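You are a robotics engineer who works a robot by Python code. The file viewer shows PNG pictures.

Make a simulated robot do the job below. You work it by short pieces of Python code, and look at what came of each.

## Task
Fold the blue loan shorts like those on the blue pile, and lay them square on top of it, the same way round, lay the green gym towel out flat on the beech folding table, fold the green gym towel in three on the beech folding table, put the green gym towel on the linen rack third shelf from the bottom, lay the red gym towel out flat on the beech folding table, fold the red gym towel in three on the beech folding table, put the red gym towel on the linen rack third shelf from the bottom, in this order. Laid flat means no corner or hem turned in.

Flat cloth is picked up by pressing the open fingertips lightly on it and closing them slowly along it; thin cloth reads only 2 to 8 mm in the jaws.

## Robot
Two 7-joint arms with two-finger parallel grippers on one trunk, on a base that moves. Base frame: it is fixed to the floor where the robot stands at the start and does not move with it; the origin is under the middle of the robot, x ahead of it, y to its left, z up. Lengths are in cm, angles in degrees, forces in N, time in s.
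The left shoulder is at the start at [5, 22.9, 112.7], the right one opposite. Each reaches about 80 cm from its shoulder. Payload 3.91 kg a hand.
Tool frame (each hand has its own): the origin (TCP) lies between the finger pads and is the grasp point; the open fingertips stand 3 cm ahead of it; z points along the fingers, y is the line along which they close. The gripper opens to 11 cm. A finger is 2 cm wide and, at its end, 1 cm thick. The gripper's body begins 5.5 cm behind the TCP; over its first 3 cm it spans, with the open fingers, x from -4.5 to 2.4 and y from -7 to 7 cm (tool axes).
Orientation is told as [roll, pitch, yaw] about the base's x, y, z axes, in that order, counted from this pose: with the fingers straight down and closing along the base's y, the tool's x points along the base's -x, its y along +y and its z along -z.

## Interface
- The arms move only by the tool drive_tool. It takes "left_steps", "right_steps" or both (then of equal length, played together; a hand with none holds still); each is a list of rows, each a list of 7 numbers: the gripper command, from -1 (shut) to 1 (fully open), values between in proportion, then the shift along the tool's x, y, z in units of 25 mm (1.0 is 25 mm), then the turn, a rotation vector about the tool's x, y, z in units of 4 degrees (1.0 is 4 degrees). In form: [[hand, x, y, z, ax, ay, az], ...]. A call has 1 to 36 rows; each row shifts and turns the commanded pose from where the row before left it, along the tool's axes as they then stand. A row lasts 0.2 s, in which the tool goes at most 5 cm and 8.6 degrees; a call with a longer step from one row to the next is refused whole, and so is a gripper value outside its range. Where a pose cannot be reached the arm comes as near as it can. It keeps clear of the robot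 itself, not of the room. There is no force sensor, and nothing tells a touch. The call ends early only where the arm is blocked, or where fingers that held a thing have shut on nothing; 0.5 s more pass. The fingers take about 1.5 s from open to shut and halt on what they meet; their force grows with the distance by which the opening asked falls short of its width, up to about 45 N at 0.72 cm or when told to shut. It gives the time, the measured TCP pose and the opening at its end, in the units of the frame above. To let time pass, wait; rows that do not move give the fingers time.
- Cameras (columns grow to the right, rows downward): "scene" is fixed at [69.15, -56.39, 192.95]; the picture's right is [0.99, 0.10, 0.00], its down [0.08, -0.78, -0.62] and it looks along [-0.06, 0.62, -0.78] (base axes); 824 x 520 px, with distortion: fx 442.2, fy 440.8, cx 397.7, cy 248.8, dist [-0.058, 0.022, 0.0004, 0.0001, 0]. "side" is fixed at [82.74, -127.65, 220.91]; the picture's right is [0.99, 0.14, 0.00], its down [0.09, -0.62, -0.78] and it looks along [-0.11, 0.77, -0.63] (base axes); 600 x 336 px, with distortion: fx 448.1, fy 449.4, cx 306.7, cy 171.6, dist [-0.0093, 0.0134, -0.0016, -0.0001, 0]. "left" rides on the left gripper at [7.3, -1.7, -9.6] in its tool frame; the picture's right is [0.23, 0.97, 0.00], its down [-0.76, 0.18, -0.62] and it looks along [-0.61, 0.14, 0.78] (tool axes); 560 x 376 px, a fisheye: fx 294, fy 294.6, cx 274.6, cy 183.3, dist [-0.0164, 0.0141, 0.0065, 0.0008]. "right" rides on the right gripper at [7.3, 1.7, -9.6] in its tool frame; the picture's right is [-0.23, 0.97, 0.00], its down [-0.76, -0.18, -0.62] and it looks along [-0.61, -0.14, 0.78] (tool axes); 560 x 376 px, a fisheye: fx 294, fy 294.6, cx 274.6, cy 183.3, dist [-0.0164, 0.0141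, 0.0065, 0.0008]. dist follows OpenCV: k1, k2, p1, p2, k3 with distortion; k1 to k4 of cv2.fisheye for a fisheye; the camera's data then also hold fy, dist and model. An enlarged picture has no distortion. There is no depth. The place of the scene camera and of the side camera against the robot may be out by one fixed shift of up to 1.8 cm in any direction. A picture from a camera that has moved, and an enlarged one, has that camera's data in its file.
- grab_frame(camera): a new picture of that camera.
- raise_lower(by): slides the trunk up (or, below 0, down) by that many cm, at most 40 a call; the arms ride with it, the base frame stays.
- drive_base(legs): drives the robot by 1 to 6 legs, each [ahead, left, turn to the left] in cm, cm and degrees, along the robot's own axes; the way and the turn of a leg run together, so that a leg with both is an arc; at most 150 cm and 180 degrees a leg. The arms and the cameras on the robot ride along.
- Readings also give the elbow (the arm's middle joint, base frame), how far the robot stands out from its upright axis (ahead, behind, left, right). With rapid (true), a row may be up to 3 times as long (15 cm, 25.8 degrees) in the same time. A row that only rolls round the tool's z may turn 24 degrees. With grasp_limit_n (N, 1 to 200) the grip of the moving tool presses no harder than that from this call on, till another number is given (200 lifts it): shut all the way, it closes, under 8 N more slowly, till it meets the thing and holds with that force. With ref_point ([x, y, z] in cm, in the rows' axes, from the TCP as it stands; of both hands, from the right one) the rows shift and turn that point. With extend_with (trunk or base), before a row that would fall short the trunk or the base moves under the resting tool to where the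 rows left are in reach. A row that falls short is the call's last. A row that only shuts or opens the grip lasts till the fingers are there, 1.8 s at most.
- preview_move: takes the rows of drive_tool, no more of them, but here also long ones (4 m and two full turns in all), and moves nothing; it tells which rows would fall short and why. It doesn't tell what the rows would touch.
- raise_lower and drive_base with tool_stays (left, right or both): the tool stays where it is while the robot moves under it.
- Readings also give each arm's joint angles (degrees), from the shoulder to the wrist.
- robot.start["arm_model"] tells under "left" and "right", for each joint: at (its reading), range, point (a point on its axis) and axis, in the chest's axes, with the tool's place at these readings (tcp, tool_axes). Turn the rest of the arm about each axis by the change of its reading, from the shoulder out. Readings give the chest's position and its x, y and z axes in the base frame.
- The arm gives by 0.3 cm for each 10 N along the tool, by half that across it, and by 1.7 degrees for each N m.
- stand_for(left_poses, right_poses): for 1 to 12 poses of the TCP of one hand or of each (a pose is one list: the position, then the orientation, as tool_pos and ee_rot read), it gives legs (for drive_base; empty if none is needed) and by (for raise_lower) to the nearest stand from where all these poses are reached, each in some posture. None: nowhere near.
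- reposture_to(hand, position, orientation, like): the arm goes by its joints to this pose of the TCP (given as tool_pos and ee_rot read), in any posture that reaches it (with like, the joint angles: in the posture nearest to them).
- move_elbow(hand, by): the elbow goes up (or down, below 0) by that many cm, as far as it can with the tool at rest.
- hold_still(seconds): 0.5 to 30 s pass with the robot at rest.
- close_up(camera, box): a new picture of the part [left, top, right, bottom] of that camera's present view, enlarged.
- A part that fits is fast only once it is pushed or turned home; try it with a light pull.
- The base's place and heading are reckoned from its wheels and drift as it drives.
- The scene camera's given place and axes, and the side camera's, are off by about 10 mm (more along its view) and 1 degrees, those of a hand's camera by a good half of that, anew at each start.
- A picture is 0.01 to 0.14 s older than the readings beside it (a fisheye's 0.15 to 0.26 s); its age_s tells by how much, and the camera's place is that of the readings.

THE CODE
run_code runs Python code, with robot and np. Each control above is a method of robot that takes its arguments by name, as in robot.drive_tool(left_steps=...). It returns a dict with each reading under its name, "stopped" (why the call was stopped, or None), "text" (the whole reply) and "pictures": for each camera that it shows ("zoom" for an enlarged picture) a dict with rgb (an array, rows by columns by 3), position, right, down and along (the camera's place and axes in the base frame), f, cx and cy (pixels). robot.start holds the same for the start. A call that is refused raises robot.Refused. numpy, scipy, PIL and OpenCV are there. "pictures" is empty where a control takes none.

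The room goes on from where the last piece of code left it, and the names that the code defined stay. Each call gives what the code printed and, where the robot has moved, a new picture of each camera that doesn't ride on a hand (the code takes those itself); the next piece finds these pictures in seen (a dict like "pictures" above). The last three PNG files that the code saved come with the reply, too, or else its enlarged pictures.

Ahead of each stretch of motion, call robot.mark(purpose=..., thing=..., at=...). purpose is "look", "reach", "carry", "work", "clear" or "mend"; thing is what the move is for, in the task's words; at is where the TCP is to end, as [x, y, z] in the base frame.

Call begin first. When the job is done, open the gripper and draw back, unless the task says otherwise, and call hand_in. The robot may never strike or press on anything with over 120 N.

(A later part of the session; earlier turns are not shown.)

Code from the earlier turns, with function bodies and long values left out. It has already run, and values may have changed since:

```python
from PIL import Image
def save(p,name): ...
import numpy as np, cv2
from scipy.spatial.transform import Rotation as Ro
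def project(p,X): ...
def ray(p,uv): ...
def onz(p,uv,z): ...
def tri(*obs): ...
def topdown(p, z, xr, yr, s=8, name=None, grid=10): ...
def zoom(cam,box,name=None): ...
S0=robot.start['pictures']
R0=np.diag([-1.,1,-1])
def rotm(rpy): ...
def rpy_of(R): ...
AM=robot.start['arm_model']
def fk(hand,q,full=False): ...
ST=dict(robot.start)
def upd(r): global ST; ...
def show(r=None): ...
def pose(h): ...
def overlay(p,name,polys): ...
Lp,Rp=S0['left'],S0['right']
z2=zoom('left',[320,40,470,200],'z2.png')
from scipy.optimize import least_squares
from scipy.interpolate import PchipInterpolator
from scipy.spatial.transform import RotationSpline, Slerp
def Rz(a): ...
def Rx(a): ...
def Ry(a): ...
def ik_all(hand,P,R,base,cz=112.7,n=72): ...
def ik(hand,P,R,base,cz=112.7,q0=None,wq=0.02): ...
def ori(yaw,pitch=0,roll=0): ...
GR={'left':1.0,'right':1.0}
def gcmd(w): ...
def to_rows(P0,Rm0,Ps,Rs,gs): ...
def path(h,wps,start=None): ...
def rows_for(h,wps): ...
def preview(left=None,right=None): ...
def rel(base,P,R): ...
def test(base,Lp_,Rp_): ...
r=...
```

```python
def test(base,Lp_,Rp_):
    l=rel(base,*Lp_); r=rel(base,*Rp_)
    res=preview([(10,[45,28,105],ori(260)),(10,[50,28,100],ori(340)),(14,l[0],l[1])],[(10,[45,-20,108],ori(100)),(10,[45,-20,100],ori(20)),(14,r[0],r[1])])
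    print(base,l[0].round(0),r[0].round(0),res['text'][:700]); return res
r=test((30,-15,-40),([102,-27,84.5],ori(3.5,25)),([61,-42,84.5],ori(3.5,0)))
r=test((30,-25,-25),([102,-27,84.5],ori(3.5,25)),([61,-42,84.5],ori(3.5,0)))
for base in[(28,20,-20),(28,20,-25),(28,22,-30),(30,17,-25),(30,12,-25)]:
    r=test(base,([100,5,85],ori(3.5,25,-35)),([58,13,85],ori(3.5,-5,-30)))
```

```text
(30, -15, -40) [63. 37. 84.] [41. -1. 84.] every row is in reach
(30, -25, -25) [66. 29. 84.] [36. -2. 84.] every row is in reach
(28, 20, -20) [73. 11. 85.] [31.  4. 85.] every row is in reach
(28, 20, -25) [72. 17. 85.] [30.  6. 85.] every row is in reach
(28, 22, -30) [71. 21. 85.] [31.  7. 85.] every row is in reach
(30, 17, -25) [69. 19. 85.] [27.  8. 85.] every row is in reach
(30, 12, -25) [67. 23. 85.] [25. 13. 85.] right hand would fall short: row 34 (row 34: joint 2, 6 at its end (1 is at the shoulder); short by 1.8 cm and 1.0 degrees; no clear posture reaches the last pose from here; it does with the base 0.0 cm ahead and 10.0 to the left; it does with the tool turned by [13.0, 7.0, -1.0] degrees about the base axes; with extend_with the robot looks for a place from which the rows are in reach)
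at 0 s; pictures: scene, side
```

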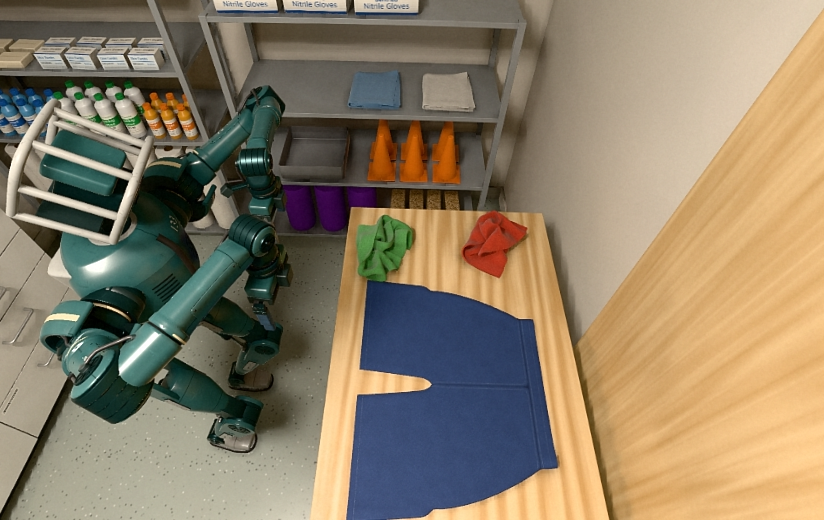

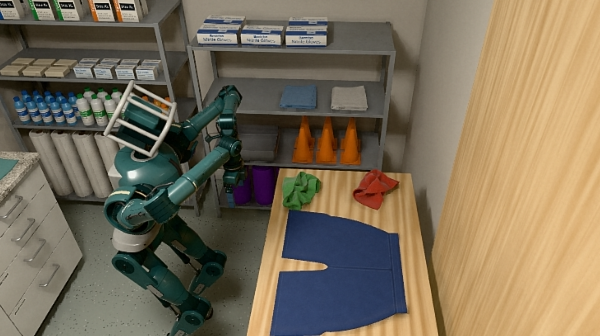

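```python
def leg_to(x,y,hd):
    b=ST['robot x, y, heading']; d=Rz(-b[2])[:2,:2]@np.array([x-b[0],y-b[1]]); dth=(hd-b[2]+180)%360-180; th=np.radians(dth)
    if abs(th)>1e-4:
        V=np.array([[np.sin(th),-(1-np.cos(th))],[1-np.cos(th),np.sin(th)]])/th; d=np.linalg.solve(V,d)
    return [float(d[0]),float(d[1]),float(dth)]
def grab(c):
    return robot.grab_frame(camera=c)['pictures'][c]
lg=leg_to(27,-28,-25); print(lg)
robot.mark(purpose='reach',thing='blue loan shorts',at=[60,-54,116.6])
r=robot.drive_base(legs=[lg]); print(r['text']); upd(r)
L1,R1=grab('left'),grab('right'); save(L1,'l.png'); save(R1,'r.png')
```

```text
[32.38151184719611, -21.719473027408952, -25.0]
time: 2.6
left_tool_pos: [61.5, -26.36, 109.4]
left_ee_rot: [-0.2, 0.0, -24.9]
left_grip_width: 11.0
left_joint angles: [119.0, 49.4, -87.9, 126.2, -60.1, 97.6, -100.5]
left_elbow: [67.21, 2.69, 123.3]
right_tool_pos: [59.1, -54.12, 116.6]
right_ee_rot: [0.0, 0.5, -25.2]
right_grip_width: 11.0
right_joint angles: [131.2, 28.3, -101.5, 94.0, -53.2, 96.7, -115.6]
right_elbow: [35.29, -71.7, 131.0]
trunk travel left (down, up): [-34.7, 15.6]
robot x, y, heading: [26.17, -28.4, -25.0]
stands out: [45.0, 30.0, 51.0, 42.0]
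chest position: [26.4, -27.97, 112.71]
chest axes: [[0.9057, -0.4238, 0.0007], [0.4238, 0.9057, -0.0005], [-0.0004, 0.0007, 1.0]]
at 3 s; pictures: scene, side, l.png, r.png
```

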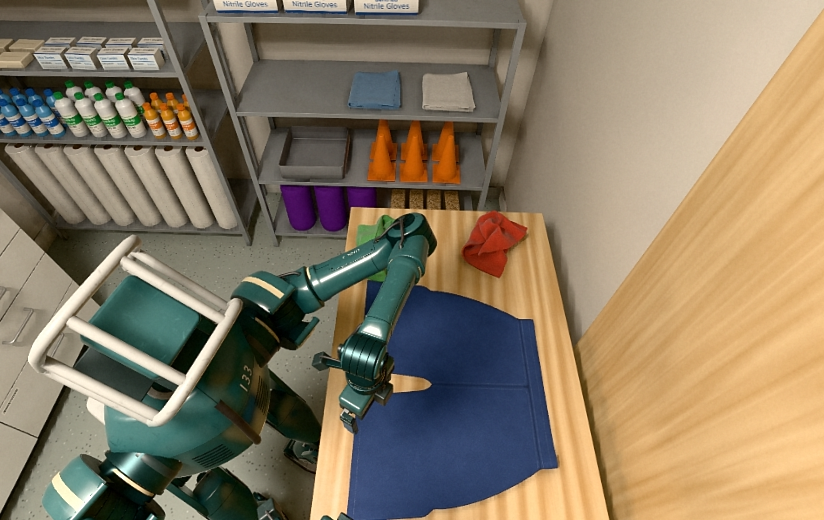

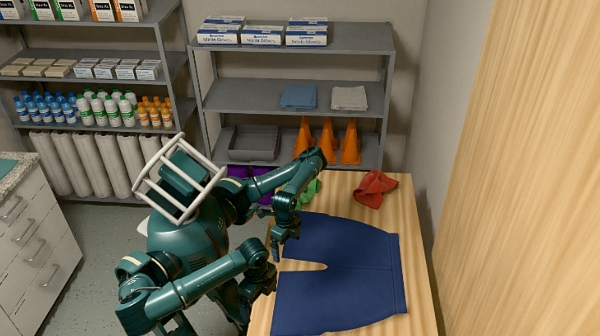

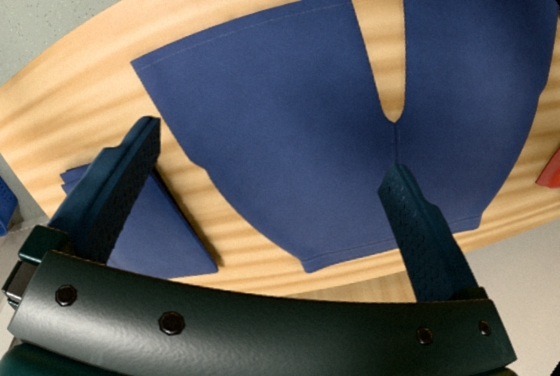

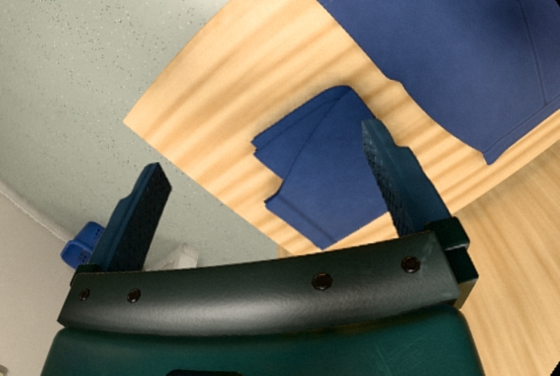

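```python
zr=zoom('right',[235,70,415,260],'z1.png'); zl=zoom('left',[50,130,250,300],'z2.png')
_=topdown(zr,84,(65,115),(-85,-40),s=16,name='a.png',grid=5)
S1=dict(seen)
```

```text
at 3 s; pictures: z1.png, z2.png, a.png
```

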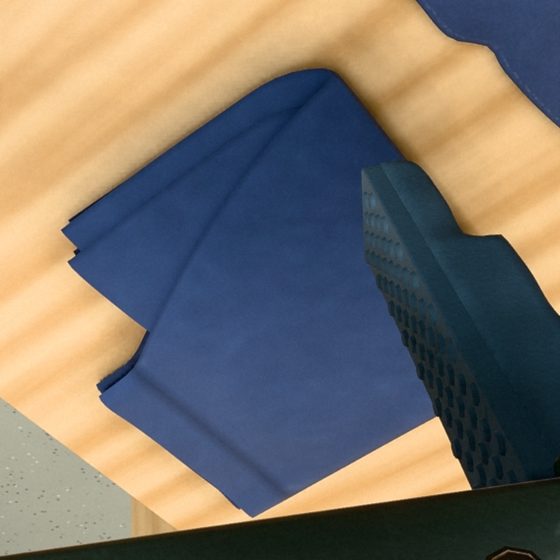

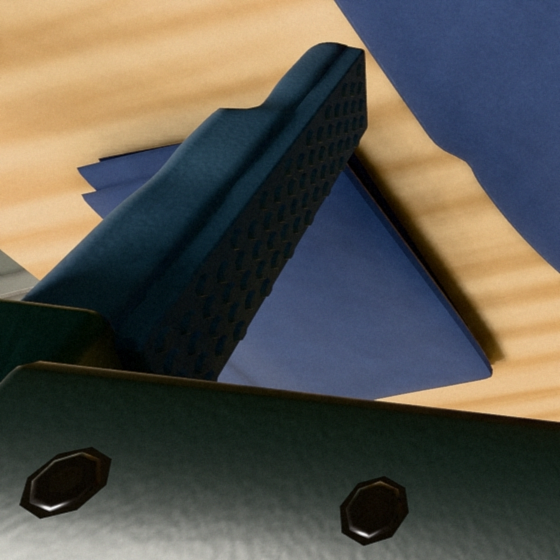

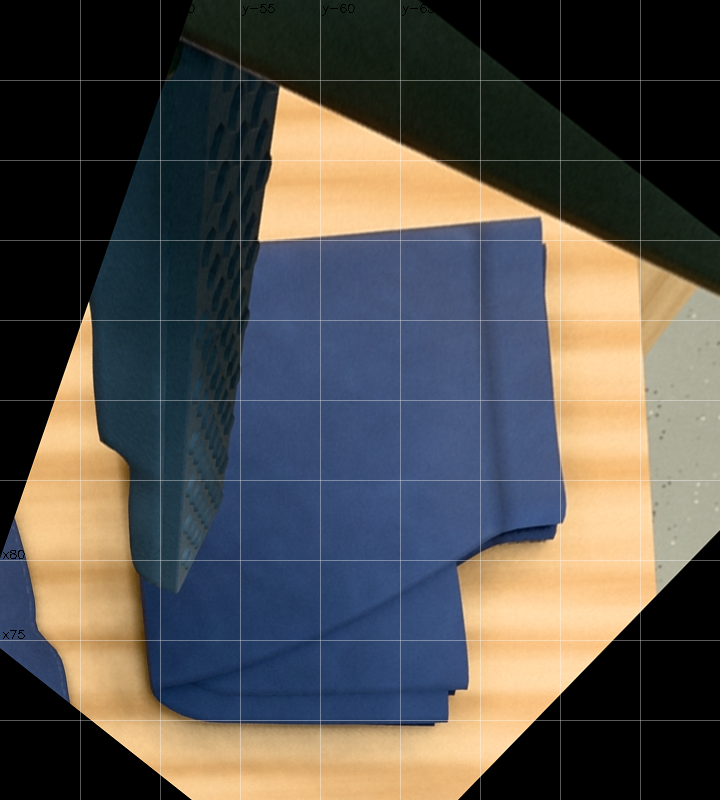

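```python
def crops(items,name,half=14,s=8):
    tiles=[]
    for p,uv,lab in items:
        u,v=uv; M=np.array([[s,0,-(u-half)*s],[0,s,-(v-half)*s]],float)
        t=cv2.warpAffine(np.ascontiguousarray(p['rgb']).astype(np.uint8),M,(2*half*s,2*half*s),flags=cv2.INTER_CUBIC)
        c=half*s; cv2.drawMarker(t,(c,c),(255,0,0),cv2.MARKER_CROSS,14,1); cv2.putText(t,lab,(3,12),0,.45,(255,255,255),1); tiles.append(t)
    n=6
    while len(tiles)%n: tiles.append(np.zeros_like(tiles[0]))
    Image.fromarray(np.vstack([np.hstack(tiles[i:i+n]) for i in range(0,len(tiles),n)])).save(name)
OBS={
 'sc':(S0['scene'],{'HL':(367.5,280),'IL':(359.5,369),'IR':(357,395),'CR':(431,384),'WL':(534,319.5),'WR':(557,468),'TL':(351,207.5),'TB':(542.5,213)}),
 'sd':(S0['side'],{'HL':(289,210),'IL':(281.5,257),'IR':(280,271),'CR':(328,267),'WL':(398,233),'WR':(407,313),'TL':(279,168),'TB':(411,173)}),
 'R0':(S0['right'],{'HL':(442,94.5),'IL':(291,127),'IR':(254,137),'CR':(297,209),'HR':(126,175),'TR':(17.5,186)}),
 'L0':(S0['left'],{'HL':(255,193),'IR':(65,168),'TL':(439,175)}),
 'L1':(L1,{'HR':(131,61),'CR':(396,123),'WR':(306,272),'WL':(478,229)}),
 'R1':(R1,{'TR':(123,122),'WR':(489,165)}),
}
crops([(p,uv,k+':'+n) for k,(p,d) in OBS.items() for n,uv in d.items()],'a.png',half=10,s=8)
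for h,p in(('left',L1),('right',R1)):
    P,R=pose(h); tips=[P+R@np.array([x,y,3]) for y in(-5.5,5.5) for x in(-1,1)]
    z=zoom(h,[110,90,430,220]); 
    overlay(z,h+'.png',[([P+R@np.array(a) for a in([-1,y,0],[-1,y,3],[1,y,3],[1,y,0])],(255,0,0),'') for y in(-5.5,5.5)])
```

```text
at 3 s; pictures: a.png, left.png, right.png
```

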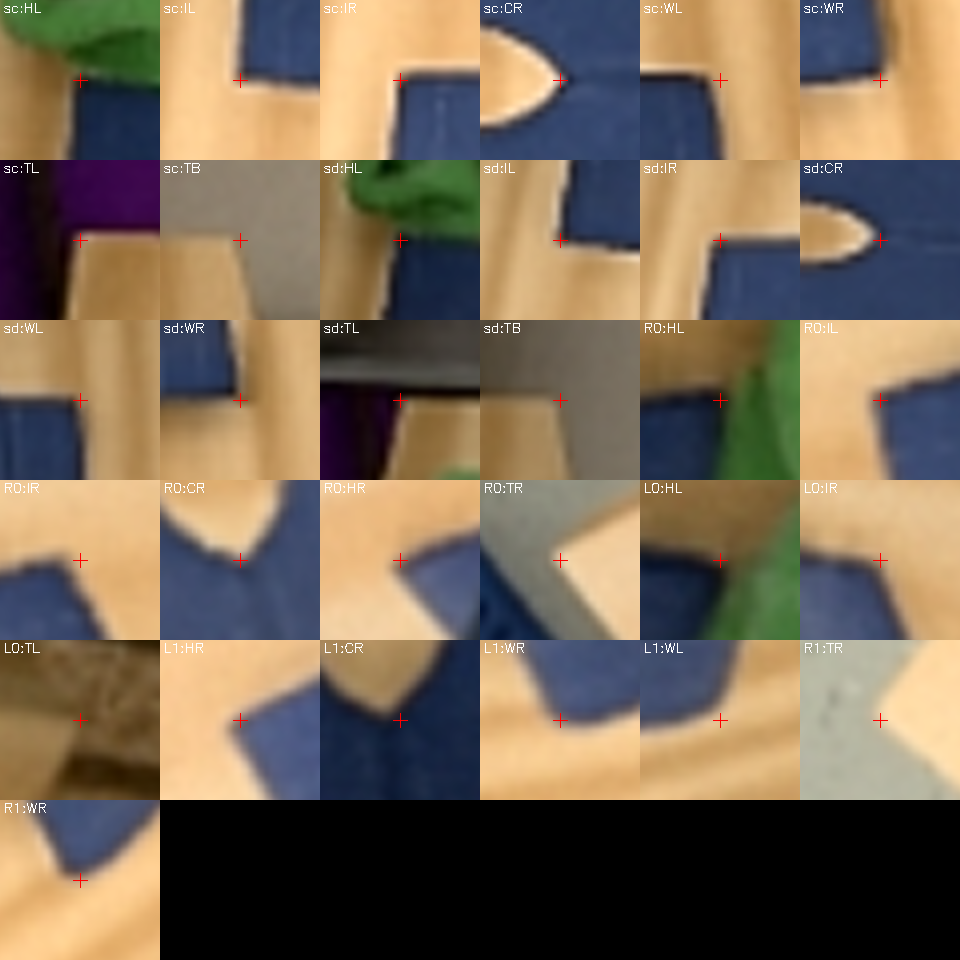

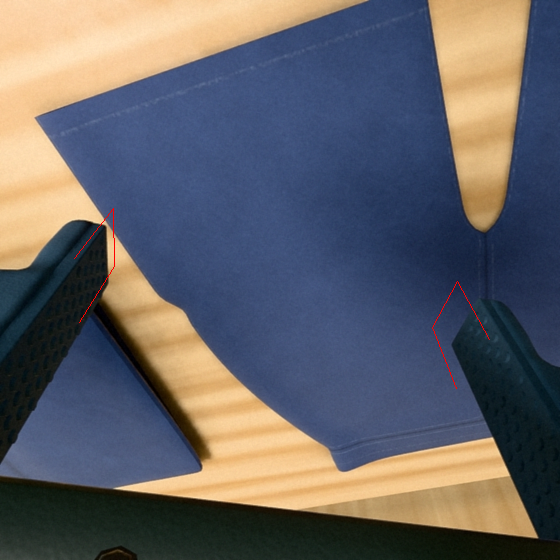

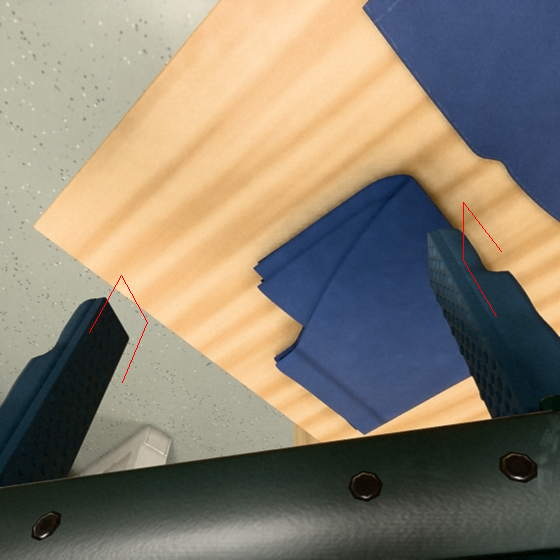

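```python
def refine(p,uv,w=4):
    g=cv2.cvtColor(np.ascontiguousarray(p['rgb']).astype(np.uint8),cv2.COLOR_RGB2GRAY)
    c=cv2.cornerSubPix(g,np.array([[uv]],np.float32),(w,w),(-1,-1),(3,40,0.01))[0,0]
    return tuple(c) if np.linalg.norm(c-np.array(uv))<3 else uv
def Cm(p): return np.stack([p['right'],p['down'],p['along']],1)
def corr(p,d):
    q=dict(p); C=Cm(p); q['position']=p['position']+C@np.asarray(d[:3]); C2=C@Ro.from_rotvec(np.radians(d[3:6])).as_matrix()
    q['right'],q['down'],q['along']=C2[:,0],C2[:,1],C2[:,2]; return q
def movep(p,d,c=(26,-28)):
    q=dict(p); B=Rz(d[2]); c=np.array([c[0],c[1],0]); q['position']=B@(p['position']-c)+c+[d[0],d[1],0]
    for k in('right','down','along'): q[k]=B@p[k]
    return q
man={'sc':{'HL':(367,279.8),'IL':(359.3,369),'IR':(356.8,394.2),'CR':(431,384),'WL':(532.6,318.6),'WR':(557.4,467.6),'TL':(350.5,206.5),'TB':(541.6,212.4)},
'sd':{'HL':(288.8,209.7),'IL':(281.3,257.4),'IR':(279,270.8),'CR':(327.4,266.5),'WL':(398,232.6),'WR':(406.6,312.4),'TL':(279.2,167.6),'TB':(410.6,172.5)},
'R0':{'HL':(442.9,93),'IL':(290,126.4),'IR':(252,136.6),'CR':(297.4,209),'HR':(125,175.5),'TR':(16.5,185.5)},
'L0':{'HL':(256,194.2),'IR':(64.8,169),'TL':(439,174.5)},
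'L1':{'HR':(129.8,61.7),'CR':(394.5,122.3),'WR':(305,273),'WL':(478,228.5)},
'R1':{'TR':(122.8,122),'WR':(487.8,165)}}
FZ={}
for h in('left','right'):
    z=zoom(h,[110,90,430,220]); P,R=pose(h)
    pts={'left':[(106,226),(107,283),(484,299),(453,345)],'right':[(105,298),(128,342),(428,233),(429,287)]}[h]
    FZ[h]=(z,np.array(pts,float),np.array([P+R@np.array(a) for a in([1,-5.5,3],[-1,-5.5,3],[1,5.5,3],[-1,5.5,3])]))
crops([(FZ[h][0],uv,h) for h in FZ for uv in FZ[h][1]],'a.png',half=20,s=4)
names=['HL','IL','IR','HR','CR','WL','WR','TL','TB','TR']
P0={}
for k,d in man.items():
    for n,uv in d.items(): P0.setdefault(n,onz(OBS[k][0],uv,81.4)[0])
views=list(man)
def unpack(x):
    cal={k:x[6*i:6*i+6] for i,k in enumerate(['left','right','scene','side'])}
    return cal,x[24:27],x[27],x[28:48].reshape(10,2),x[48:50],x[50:74].reshape(4,6)
def res(x,v=False):
    cal,dr,zt,xy,wz,te=unpack(x); out=[]
    for k in views:
        p=OBS[k][0]; c={'sc':'scene','sd':'side','R':'right','L':'left'}[k if k in('sc','sd') else k[0]]
        q=corr(p,cal[c])
        if k in('R0','L0','L1','R1'): q=corr(q,te[['R0','L0','L1','R1'].index(k)])
        if k in('sc','sd','R0','L0'): q=movep(q,dr)
        for n,uv in man[k].items():
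            i=names.index(n); z=zt+(0 if n[0]=='T' else .25)+(wz[0] if n=='WL' else wz[1] if n=='WR' else 0)
            e=project(q,[xy[i,0],xy[i,1],z])[0]-uv; out+=list(e/.5)
            if v: print(k,n,e.round(1),end='; ')
    for h in FZ:
        z,uv,X=FZ[h]; e=(project(corr(z,cal[h]),X)-uv).ravel(); out+=list(e/2.5)
        if v: print(h,e.round(1))
    for h in('left','right'): out+=list(cal[h]/[.6,.6,.6,.6,.6,.6])
    for h in('scene','side'): out+=list(cal[h]/[1.3,1.3,1.8,1,1,1])
    out+=list(dr/[.7,.7,.5])+list(wz/.7)+list((te/[.2,.2,.2,.15,.15,.15]).ravel())
    return np.array(out)
x0=np.r_[np.zeros(27),81.4,np.array([P0[n][:2] for n in names]).ravel(),0,0,np.zeros(24)]
s=least_squares(res,x0); res(s.x,True); CAL,dr,zt,xy,wz,te=unpack(s.x)
cov=np.linalg.inv(s.jac.T@s.jac)
print({k:v.round(2) for k,v in CAL.items()},dr.round(2),zt,np.sqrt(cov[27,27]),wz); print({n:xy[i].round(1).tolist() for i,n in enumerate(names)})
```

```text
sc HL [0.5 0.1]; sc IL [-0.2 -0.2]; sc IR [-0. -0.]; sc CR [-0.2 -0.1]; sc WL [0.3 0.4]; sc WR [ 0.  -0.2]; sc TL [-0.4  0.2]; sc TB [ 0.  -0.1]; sd HL [ 0.1 -0.4]; sd IL [-0.  0.]; sd IR [ 0.1 -0. ]; sd CR [-0.  0.]; sd WL [-0.1  0.1]; sd WR [ 0.2 -0. ]; sd TL [-0.2  0.1]; sd TB [-0.   0.2]; R0 HL [-0.1  0. ]; R0 IL [-0.   0.2]; R0 IR [ 0.1 -0.1]; R0 CR [ 0.2 -0.1]; R0 HR [-0.2 -0.1]; R0 TR [0.  0.1]; L0 HL [ 0.  -0.4]; L0 IR [-0.2  0. ]; L0 TL [0.1 0.4]; L1 HR [0.1 0.1]; L1 CR [-0.2  0.2]; L1 WR [-0.2 -0.2]; L1 WL [ 0.4 -0.1]; R1 TR [-0.1 -0.1]; R1 WR [0.1 0. ]; left [-0.  -2.2  1.   3.2 -1.5 -2.2  0.5  1.6]
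right [-1.2  0.3  1.4 -0.5 -0.3  0.3  0.7 -0.8]
{'left': array([-0.36, -0.52,  1.22,  0.8 ,  0.14,  0.84]), 'right': array([ 0.81, -0.75, -0.68, -0.01,  0.16, -0.27]), 'scene': array([ 0.07, -0.65,  1.33, -0.38,  0.49, -0.35]), 'side': array([ 0.97, -0.66,  0.17,  0.4 , -0.35,  0.26])} [-0.05  0.19 -0.17] 81.40981157284483 0.3573001039948837 [0.70777646 0.84434457]
{'HL': [53.9, 18.4], 'IL': [55.6, -9.8], 'IR': [56.0, -16.5], 'HR': [57.8, -45.0], 'CR': [74.5, -12.0], 'WL': [102.4, 9.5], 'WR': [104.7, -29.6], 'TL': [43.7, 48.1], 'TB': [109.5, 52.6], 'TR': [52.1, -83.4]}
at 3 s; pictures: a.png
```

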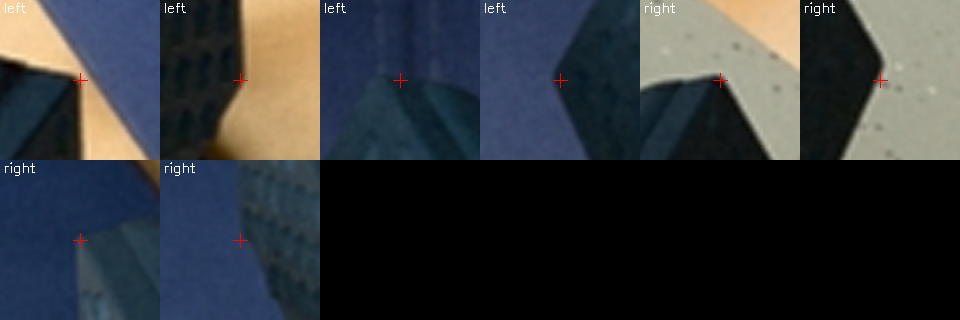

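```python
DRIFT=dr.copy()
def C(p,c):
    q=corr(p,CAL[c])
    return movep(q,DRIFT) if c in('scene','side') else q
zrc,zlc=C(zr,'right'),C(zl,'left')
print('hem low',tri((zrc,[62,231]),(zlc,[77,168])))
print('hem up',tri((zrc,[68,262]),(zlc,[82,195])))
print('hem lowest',tri((zrc,[68,221]),(zlc,[98,157])))
for z in(83.5,84.5,85.5): print(z,onz(zrc,[[100,398],[253,517],[330,70]],z).round(1).tolist(),onz(zlc,[493,375],z).round(1))
_=topdown(zrc,84.5,(65,115),(-85,-40),s=16,name='a.png',grid=5)
_=topdown(C(L1,'left'),81.7,(45,115),(-85,25),s=9,name='b.png',grid=5)
z=zoom('left',[150,170,260,290],'z1.png')
```

```text
hem low (array([ 70.11, -66.92,  83.37]), [0.0, 0.0])
hem up (array([ 72.08, -68.04,  83.63]), [0.06, 0.06])
hem lowest (array([ 70.45, -66.88,  81.58]), [0.03, 0.03])
83.5 [[82.8, -74.1, 83.5], [101.9, -72.5, 83.5], [71.5, -48.3, 83.5]] [[ 99.6 -46.3  83.5]]
84.5 [[82.1, -73.5, 84.5], [100.8, -71.9, 84.5], [71.1, -48.3, 84.5]] [[ 98.3 -45.6  84.5]]
85.5 [[81.4, -72.9, 85.5], [99.6, -71.4, 85.5], [70.6, -48.3, 85.5]] [[ 97.  -45.   85.5]]
at 3 s; pictures: a.png, b.png, z1.png
```

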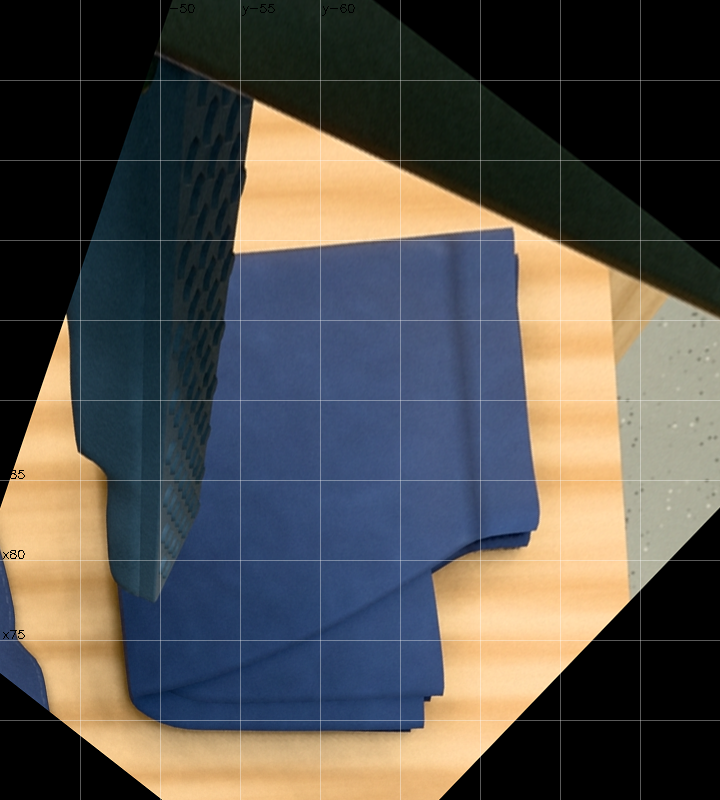

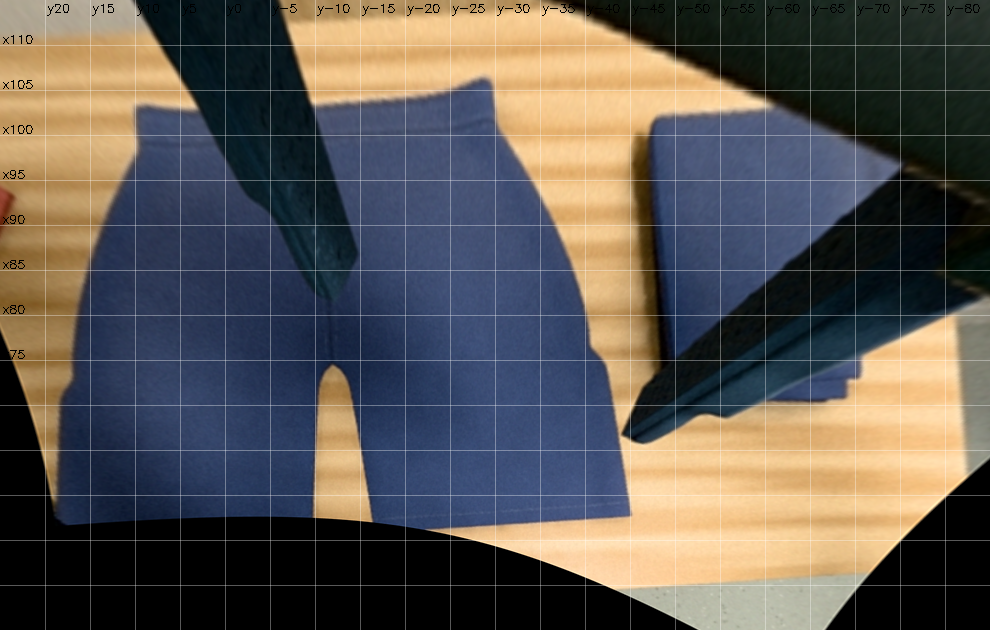

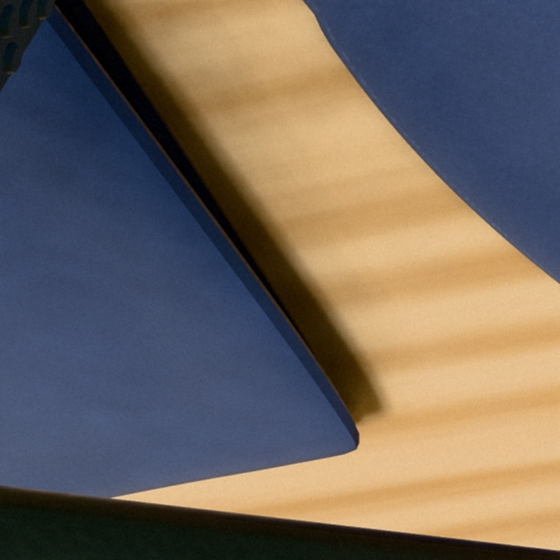

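```python
CMD={}
def go(left=None,right=None,check=True,quiet=False,dry=False,start=None,**kw):
    a={}; ends={}
    for h,w in(('left',left),('right',right)):
        if w:
            st=(start or {}).get(h,pose(h))
            P,R,g=path(h,w,st); rows=to_rows(*st,P,R,g); A=np.array(rows)
            ms,mr=np.linalg.norm(A[:,1:4],axis=1).max()*2.5,np.linalg.norm(A[:,4:],axis=1).max()*4
            if not quiet: print(h,len(rows),'rows, max step %.1f cm %.1f deg'%(ms,mr))
            a[h+'_steps']=rows; ends[h]=(P[-1],R[-1],g[-1])
    if check or dry:
        t=robot.preview_move(**a)['text']
        if dry: print(t); return
        if 'every row is in reach' not in t: print('NOT RUN:',t); return None
    r=robot.drive_tool(**a,**kw); upd(r)
    for h,(P,R,g) in ends.items():
        GR[h]=float(g); CMD[h]=(P,R); p,Rm=pose(h)
        print(h,'at',p,'err',(p-P).round(2),'ang %.1f'%np.degrees(Ro.from_matrix(Rm@R.T).magnitude()),'w',ST[h+'_grip_width'],'q',ST[h+'_joint angles'])
    if r.get('stopped'): print('STOPPED',r['stopped'])
    return r
TZ=81.4
A0=3.4; CRp=np.array([74.5,-12.0])
def sh(u,v,z): return np.r_[CRp+Rz(A0)[:2,:2]@[u,v],z]
gl=sh(26.5,-16.65,TZ+3.14); gr=sh(-16.2,-28.85,TZ+3); print(gl,gr)
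g45=gcmd(4.5)
wl=[(9,[70,-22,105],ori(225,0),0.6),(9,[85,-24,99],ori(295,0),0.2),(9,gl+[0,0,6],ori(A0,25),g45)]
wr=[(9,[60,-53,109],ori(105),0.6),(9,[60,-48,98],ori(55),0.2),(9,gr+[0,0,6],ori(A0),g45)]
robot.mark(purpose='reach',thing='blue loan shorts',at=list(gl))
r=go(wl,wr)
if r:
    L2,R2=grab('left'),grab('right'); save(L2,'l.png'); save(R2,'r.png'); print(r['text'])
```

```text
[101.94080656 -27.04907424  84.54      ] [ 60.03950367 -41.75998229  84.4       ]
left 27 rows, max step 2.3 cm 8.0 deg
right 27 rows, max step 1.5 cm 5.7 deg
left at [101.94 -27.16  90.43] err [-0.   -0.11 -0.11] ang 0.4 w 4.54 q [95.4, 29.8, -115.0, 52.4, -93.6, 60.1, 56.2]
right at [ 60.12 -41.87  90.34] err [ 0.08 -0.11 -0.06] ang 0.2 w 4.52 q [129.2, -6.6, -135.6, 105.7, -48.1, 41.5, 46.9]
time: 8.6
left_tool_pos: [101.94, -27.16, 90.43]
left_ee_rot: [-0.2, 25.1, -176.4]
left_grip_width: 4.54
left_joint angles: [95.4, 29.8, -115.0, 52.4, -93.6, 60.1, 56.2]
left_elbow: [71.7, -8.7, 114.5]
right_tool_pos: [60.12, -41.87, 90.34]
right_ee_rot: [0.2, -0.1, -176.5]
right_grip_width: 4.52
right_joint angles: [129.2, -6.6, -135.6, 105.7, -48.1, 41.5, 46.9]
right_elbow: [45.68, -56.9, 130.99]
left joints allow a turn about the tool's z of: [220.0, -110.0]
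right joints allow a turn about the tool's z of: [90.0, -230.0]
trunk travel left (down, up): [-34.7, 15.6]
robot x, y, heading: [26.2, -28.44, -25.0]
stands out: [71.0, 30.0, 44.0, 30.0]
chest position: [26.44, -28.06, 112.75]
chest axes: [[0.9056, -0.424, 0.0001], [0.424, 0.9056, 0.0], [0.0, 0.0001, 1.0]]
at 9 s; pictures: scene, side, l.png, r.png
```

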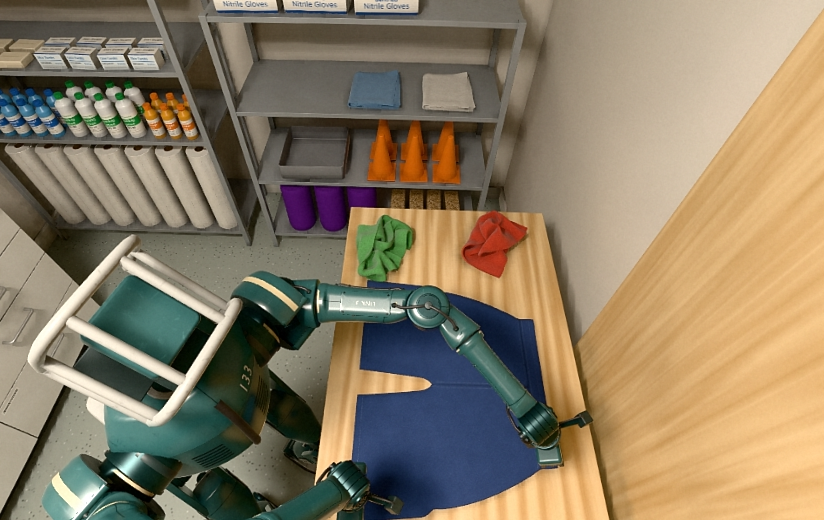

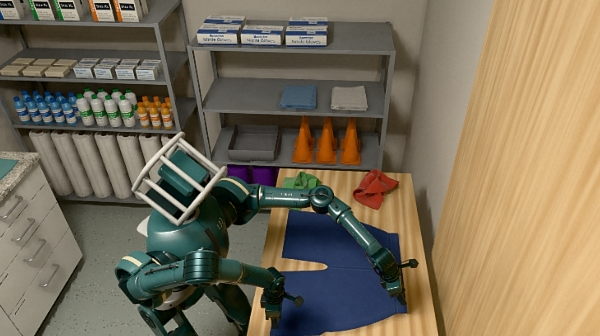

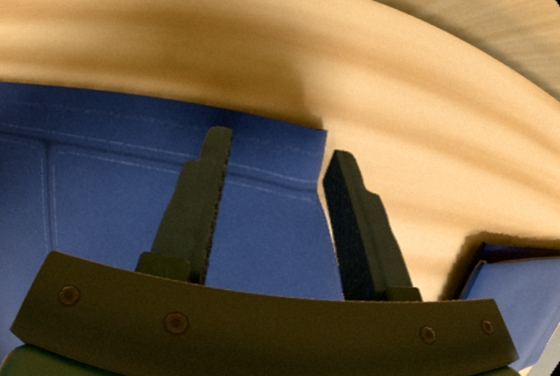

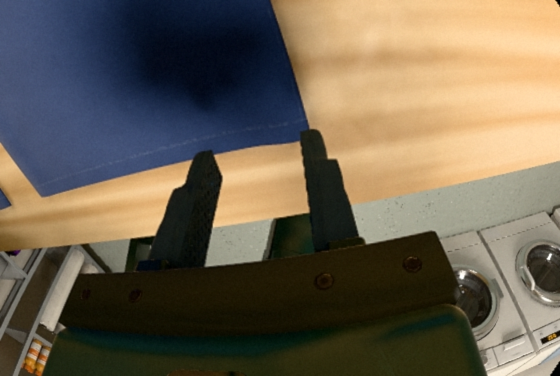

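```python
def foot(P,R,w):
    out=[]
    for s in(-1,1):
        out.append(([P+R@np.array([x,s*y,3]) for x,y in((-1,w/2),(1,w/2),(1,w/2+1),(-1,w/2+1),(-1,w/2))],(255,0,0),''))
    return out
zl2=C(zoom('left',[170,70,400,240]),'left'); zr2=C(zoom('right',[160,70,370,220]),'right')
overlay(zl2,'l.png',foot(gl,ori(A0,25),4.5)+[(a,(0,255,0),'') for a,b,c in foot(*pose('left'),4.54)])
overlay(zr2,'r.png',foot(gr,ori(A0),4.5)+[(a,(0,255,0),'') for a,b,c in foot(*pose('right'),4.52)])
L2c,R2c,L1c,R1c=C(L2,'left'),C(R2,'right'),C(L1,'left'),C(R1,'right')
ir=refine(R2,(43,196)); print(ir,tri((R2c,ir),(movep(C(S0['right'],'right'),DRIFT),man['R0']['IR'])),onz(R2c,ir,81.65))
wr_=refine(L2,(327,130)); print(wr_,tri((L2c,wr_),(L1c,man['L1']['WR']),(R1c,man['R1']['WR'])))
print(tri((L2c,(484,245)),(zlc,(493,375))),tri((L2c,(481,261)),(zlc,(493,375))))
_=topdown(L2c,81.65,(85,118),(-55,-5),s=16,name='a.png',grid=5)
```

```text
(np.float32(41.28212), np.float32(196.81105)) (array([ 56.04, -16.54,  81.47]), [0.08, 0.08]) [[ 56.20946534 -16.73157108  81.65      ]]
(np.float32(326.85263), np.float32(130.60324)) (array([104.77, -29.77,  82.68]), [0.36, 0.22, 0.21])
(array([ 99.89, -46.54,  83.62]), [0.32, 0.32]) (array([ 98.71, -45.98,  84.49]), [0.3, 0.3])
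at 9 s; pictures: l.png, r.png, a.png
```

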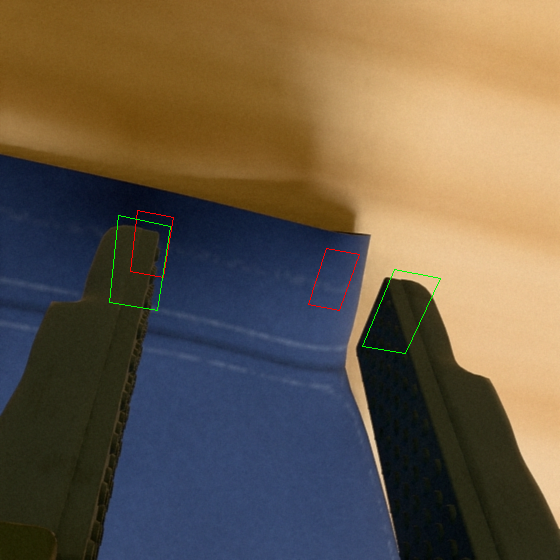

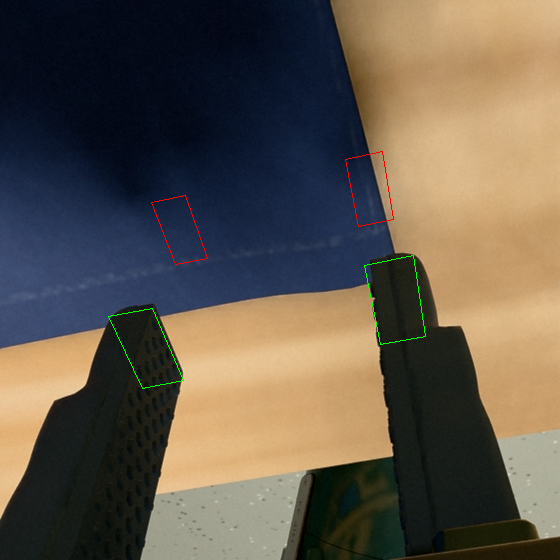

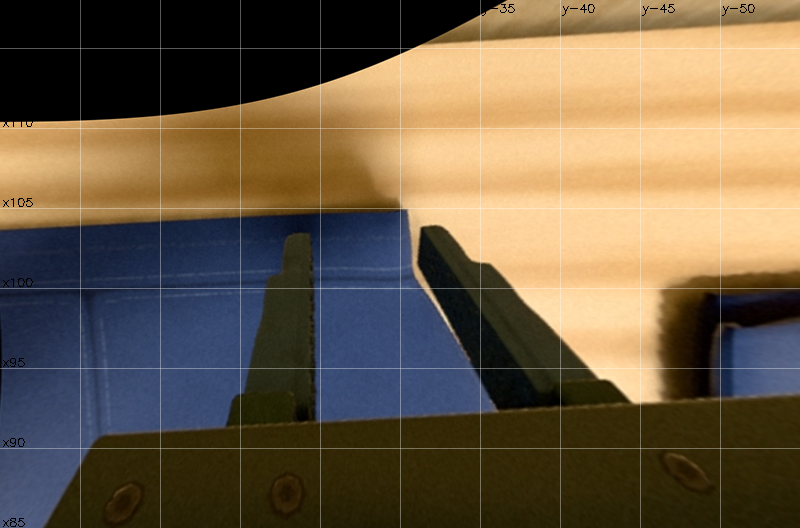

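```python
robot.mark(purpose='reach',thing='blue loan shorts',at=list(gl))
r=go([(3,gl+[0,0,1],ori(A0,25),g45),(3,gl+[0,0,0.0],None,None)],[(3,gr+[0,0,1],ori(A0),g45),(3,gr+[0,0,0.0],None,None)])
zl3=C(zoom('left',[170,70,400,240],'l.png'),'left'); zr3=C(zoom('right',[160,70,370,220],'r.png'),'right')
```

```text
left 6 rows, max step 2.2 cm 0.1 deg
right 6 rows, max step 2.2 cm 0.1 deg
left at [101.93 -27.01  85.54] err [-0.01  0.04  1.  ] ang 0.6 w 4.54 q [89.9, 28.5, -115.5, 49.2, -94.7, 54.5, 56.4]
right at [ 59.98 -41.72  84.99] err [-0.06  0.04  0.59] ang 0.4 w 4.52 q [116.3, -4.1, -133.5, 103.6, -65.9, 43.1, 58.1]
at 10 s; pictures: scene, side, l.png, r.png
```

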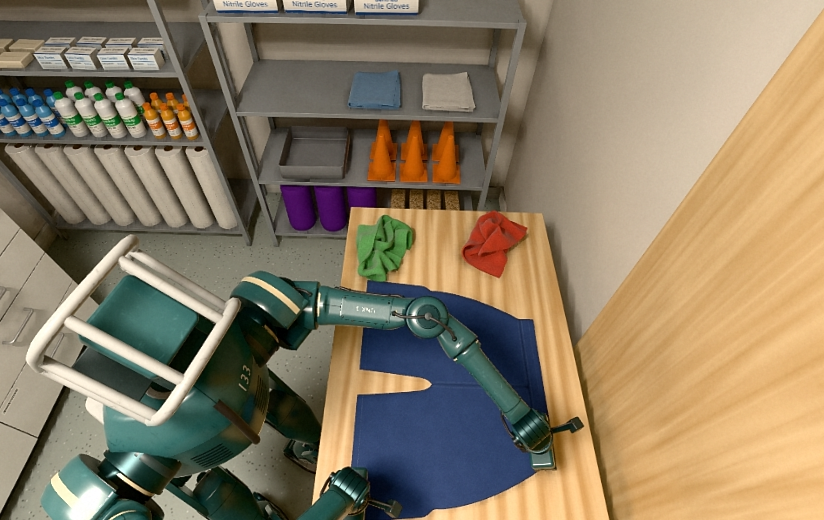

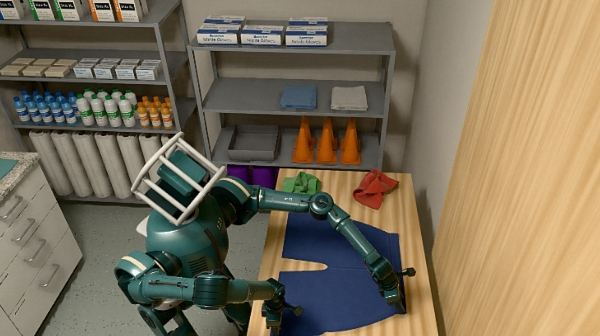

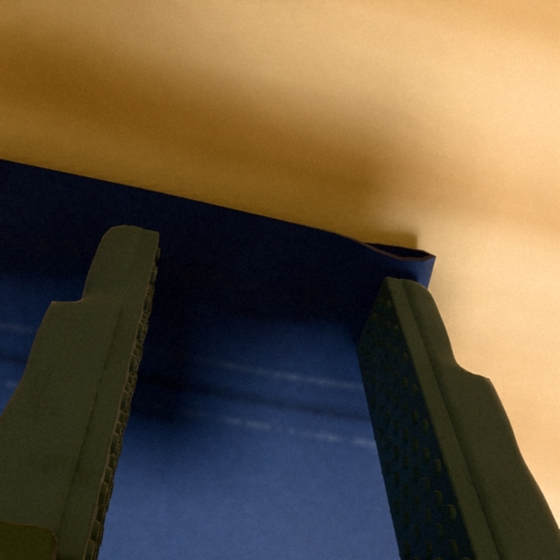

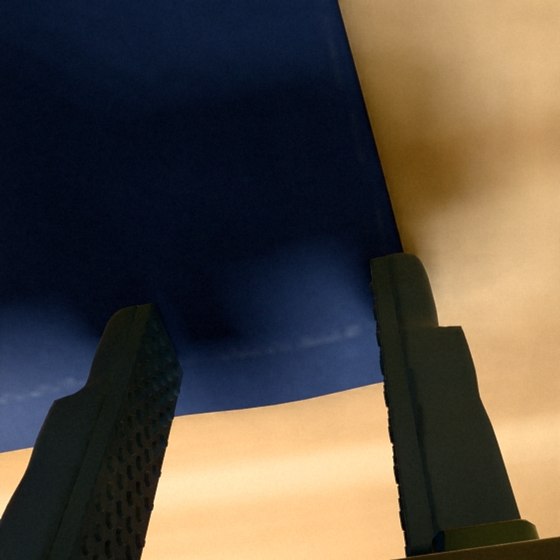

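```python
robot.mark(purpose='reach',thing='blue loan shorts',at=list(gl+[0,0,.7]))
r=go([(1,gl+[0,0,.7],None,None)],[(1,gr+[0,0,0.3],None,None)],start=CMD.copy())
```

```text
left 1 rows, max step 0.7 cm 0.0 deg
right 1 rows, max step 0.3 cm 0.0 deg
left at [101.92 -27.02  85.58] err [-0.02  0.03  0.34] ang 0.4 w 4.54 q [90.2, 28.7, -115.4, 49.6, -94.5, 55.0, 56.3]
right at [ 60.01 -41.71  85.01] err [-0.03  0.05  0.31] ang 0.3 w 4.52 q [116.5, -3.9, -133.4, 103.8, -65.8, 43.3, 58.1]
at 11 s; pictures: scene, side
```

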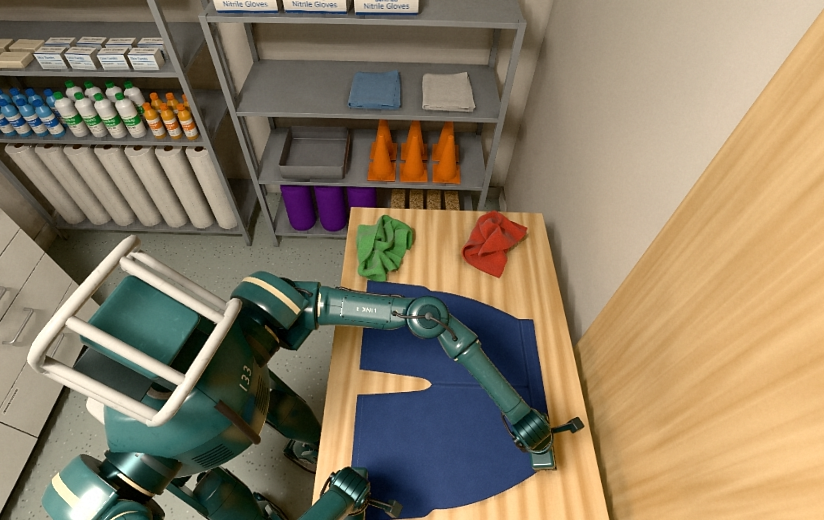

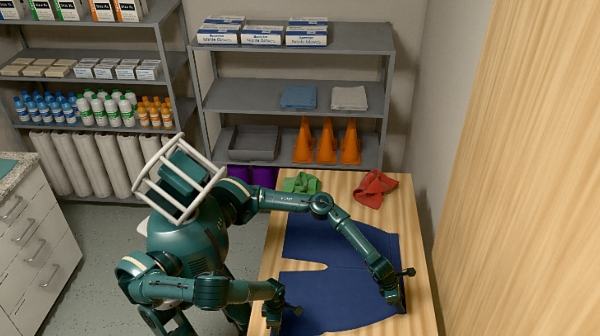

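```python
V=Rz(A0)[:,1]; U=Rz(A0)[:,0]
def G(left=None,right=None,**kw): return go(left,right,start=CMD.copy(),**kw)
robot.mark(purpose='reach',thing='blue loan shorts',at=list(CMD['left'][0]+V*1.8))
def closing(h,shift,n=8,wend=0.6):
    P=CMD[h][0]
    return [(n//2,P+shift/2,None,(GR[h]+gcmd(wend))/2),(n-n//2,P+shift,None,gcmd(wend)),(1,None,None,-1),(2,None,None,-1)]
r=G(closing('left',V*1.8),closing('right',V*1.8))
zl3=C(zoom('left',[170,70,400,240],'l.png'),'left'); zr3=C(zoom('right',[160,70,370,220],'r.png'),'right')
```

```text
left 11 rows, max step 0.3 cm 0.0 deg
right 11 rows, max step 0.3 cm 0.0 deg
left at [101.82 -25.38  85.63] err [-0.01 -0.13  0.39] ang 0.6 w 0.82 q [90.8, 31.8, -115.7, 52.8, -95.3, 54.3, 56.8]
right at [ 60.02 -40.    85.04] err [ 0.09 -0.04  0.34] ang 0.5 w 0.72 q [116.3, -6.3, -132.2, 102.8, -65.4, 43.6, 60.0]
at 18 s; pictures: scene, side, l.png, r.png
```

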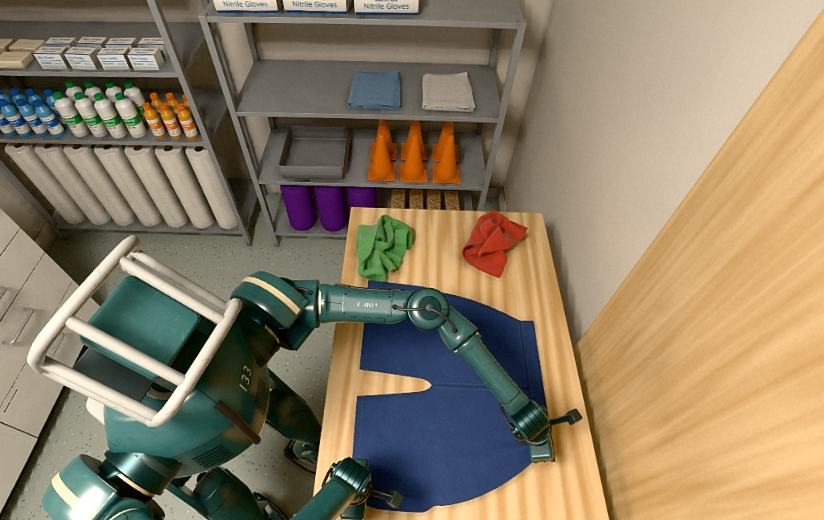

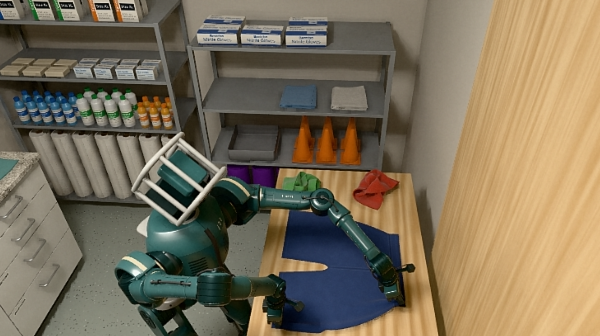

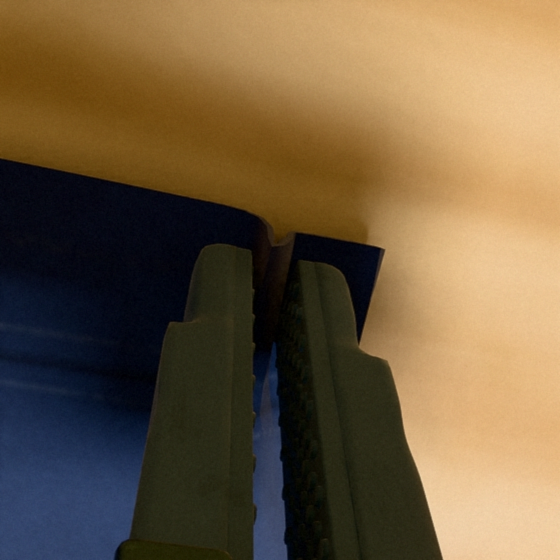

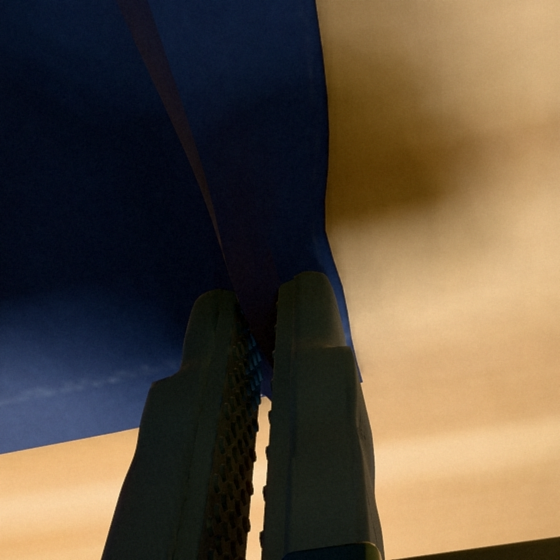

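```python
def tip(P,R): return np.array(P,float)-3*R[:,2]
def W(n,tp,R,g=None): return (n,tip(tp,R),R,g)
def tippos(h): P,R=CMD[h]; return P+3*R[:,2]
def unsh(P): d=Rz(-A0)[:2,:2]@(np.array(P[:2])-CRp); return np.r_[d,P[2]]
print(unsh(tippos('left')),unsh(tippos('right')))
uL=27.3; Z0=82.0
wl=[W(3,sh(uL,-14.2,Z0+2.5),ori(A0,25,-5)),W(7,sh(uL-.4,-11.5,Z0+7.8),ori(A0,27,-28))]
wr=[W(3,sh(-16.1,-25.8,Z0+5),ori(A0,0,2)),W(4,sh(-15.9,-20.5,Z0+15.5),ori(A0,0,8)),W(3,sh(-15.6,-15,Z0+20.8),ori(A0,0,12))]
robot.mark(purpose='work',thing='blue loan shorts',at=list(wr[-1][1]))
r=G(wl,wr)
if r: save(grab('left'),'l.png'); save(grab('right'),'r.png')
```

```text
[ 27.76785479 -14.85        82.52107664] [-16.2  -27.05  81.7 ]
left 10 rows, max step 1.0 cm 3.3 deg
right 10 rows, max step 3.2 cm 1.5 deg
left at [100.8  -20.45  92.16] err [ 0.05  0.1  -0.  ] ang 0.3 w 0.82 q [90.6, 56.0, -102.0, 69.7, -77.9, 41.7, 30.5]
right at [ 59.85 -28.55 105.83] err [-0.   -0.03  0.1 ] ang 0.5 w 0.67 q [128.8, -3.8, -104.3, 94.3, -44.1, 63.4, 56.6]
at 21 s; pictures: scene, side, l.png, r.png
```

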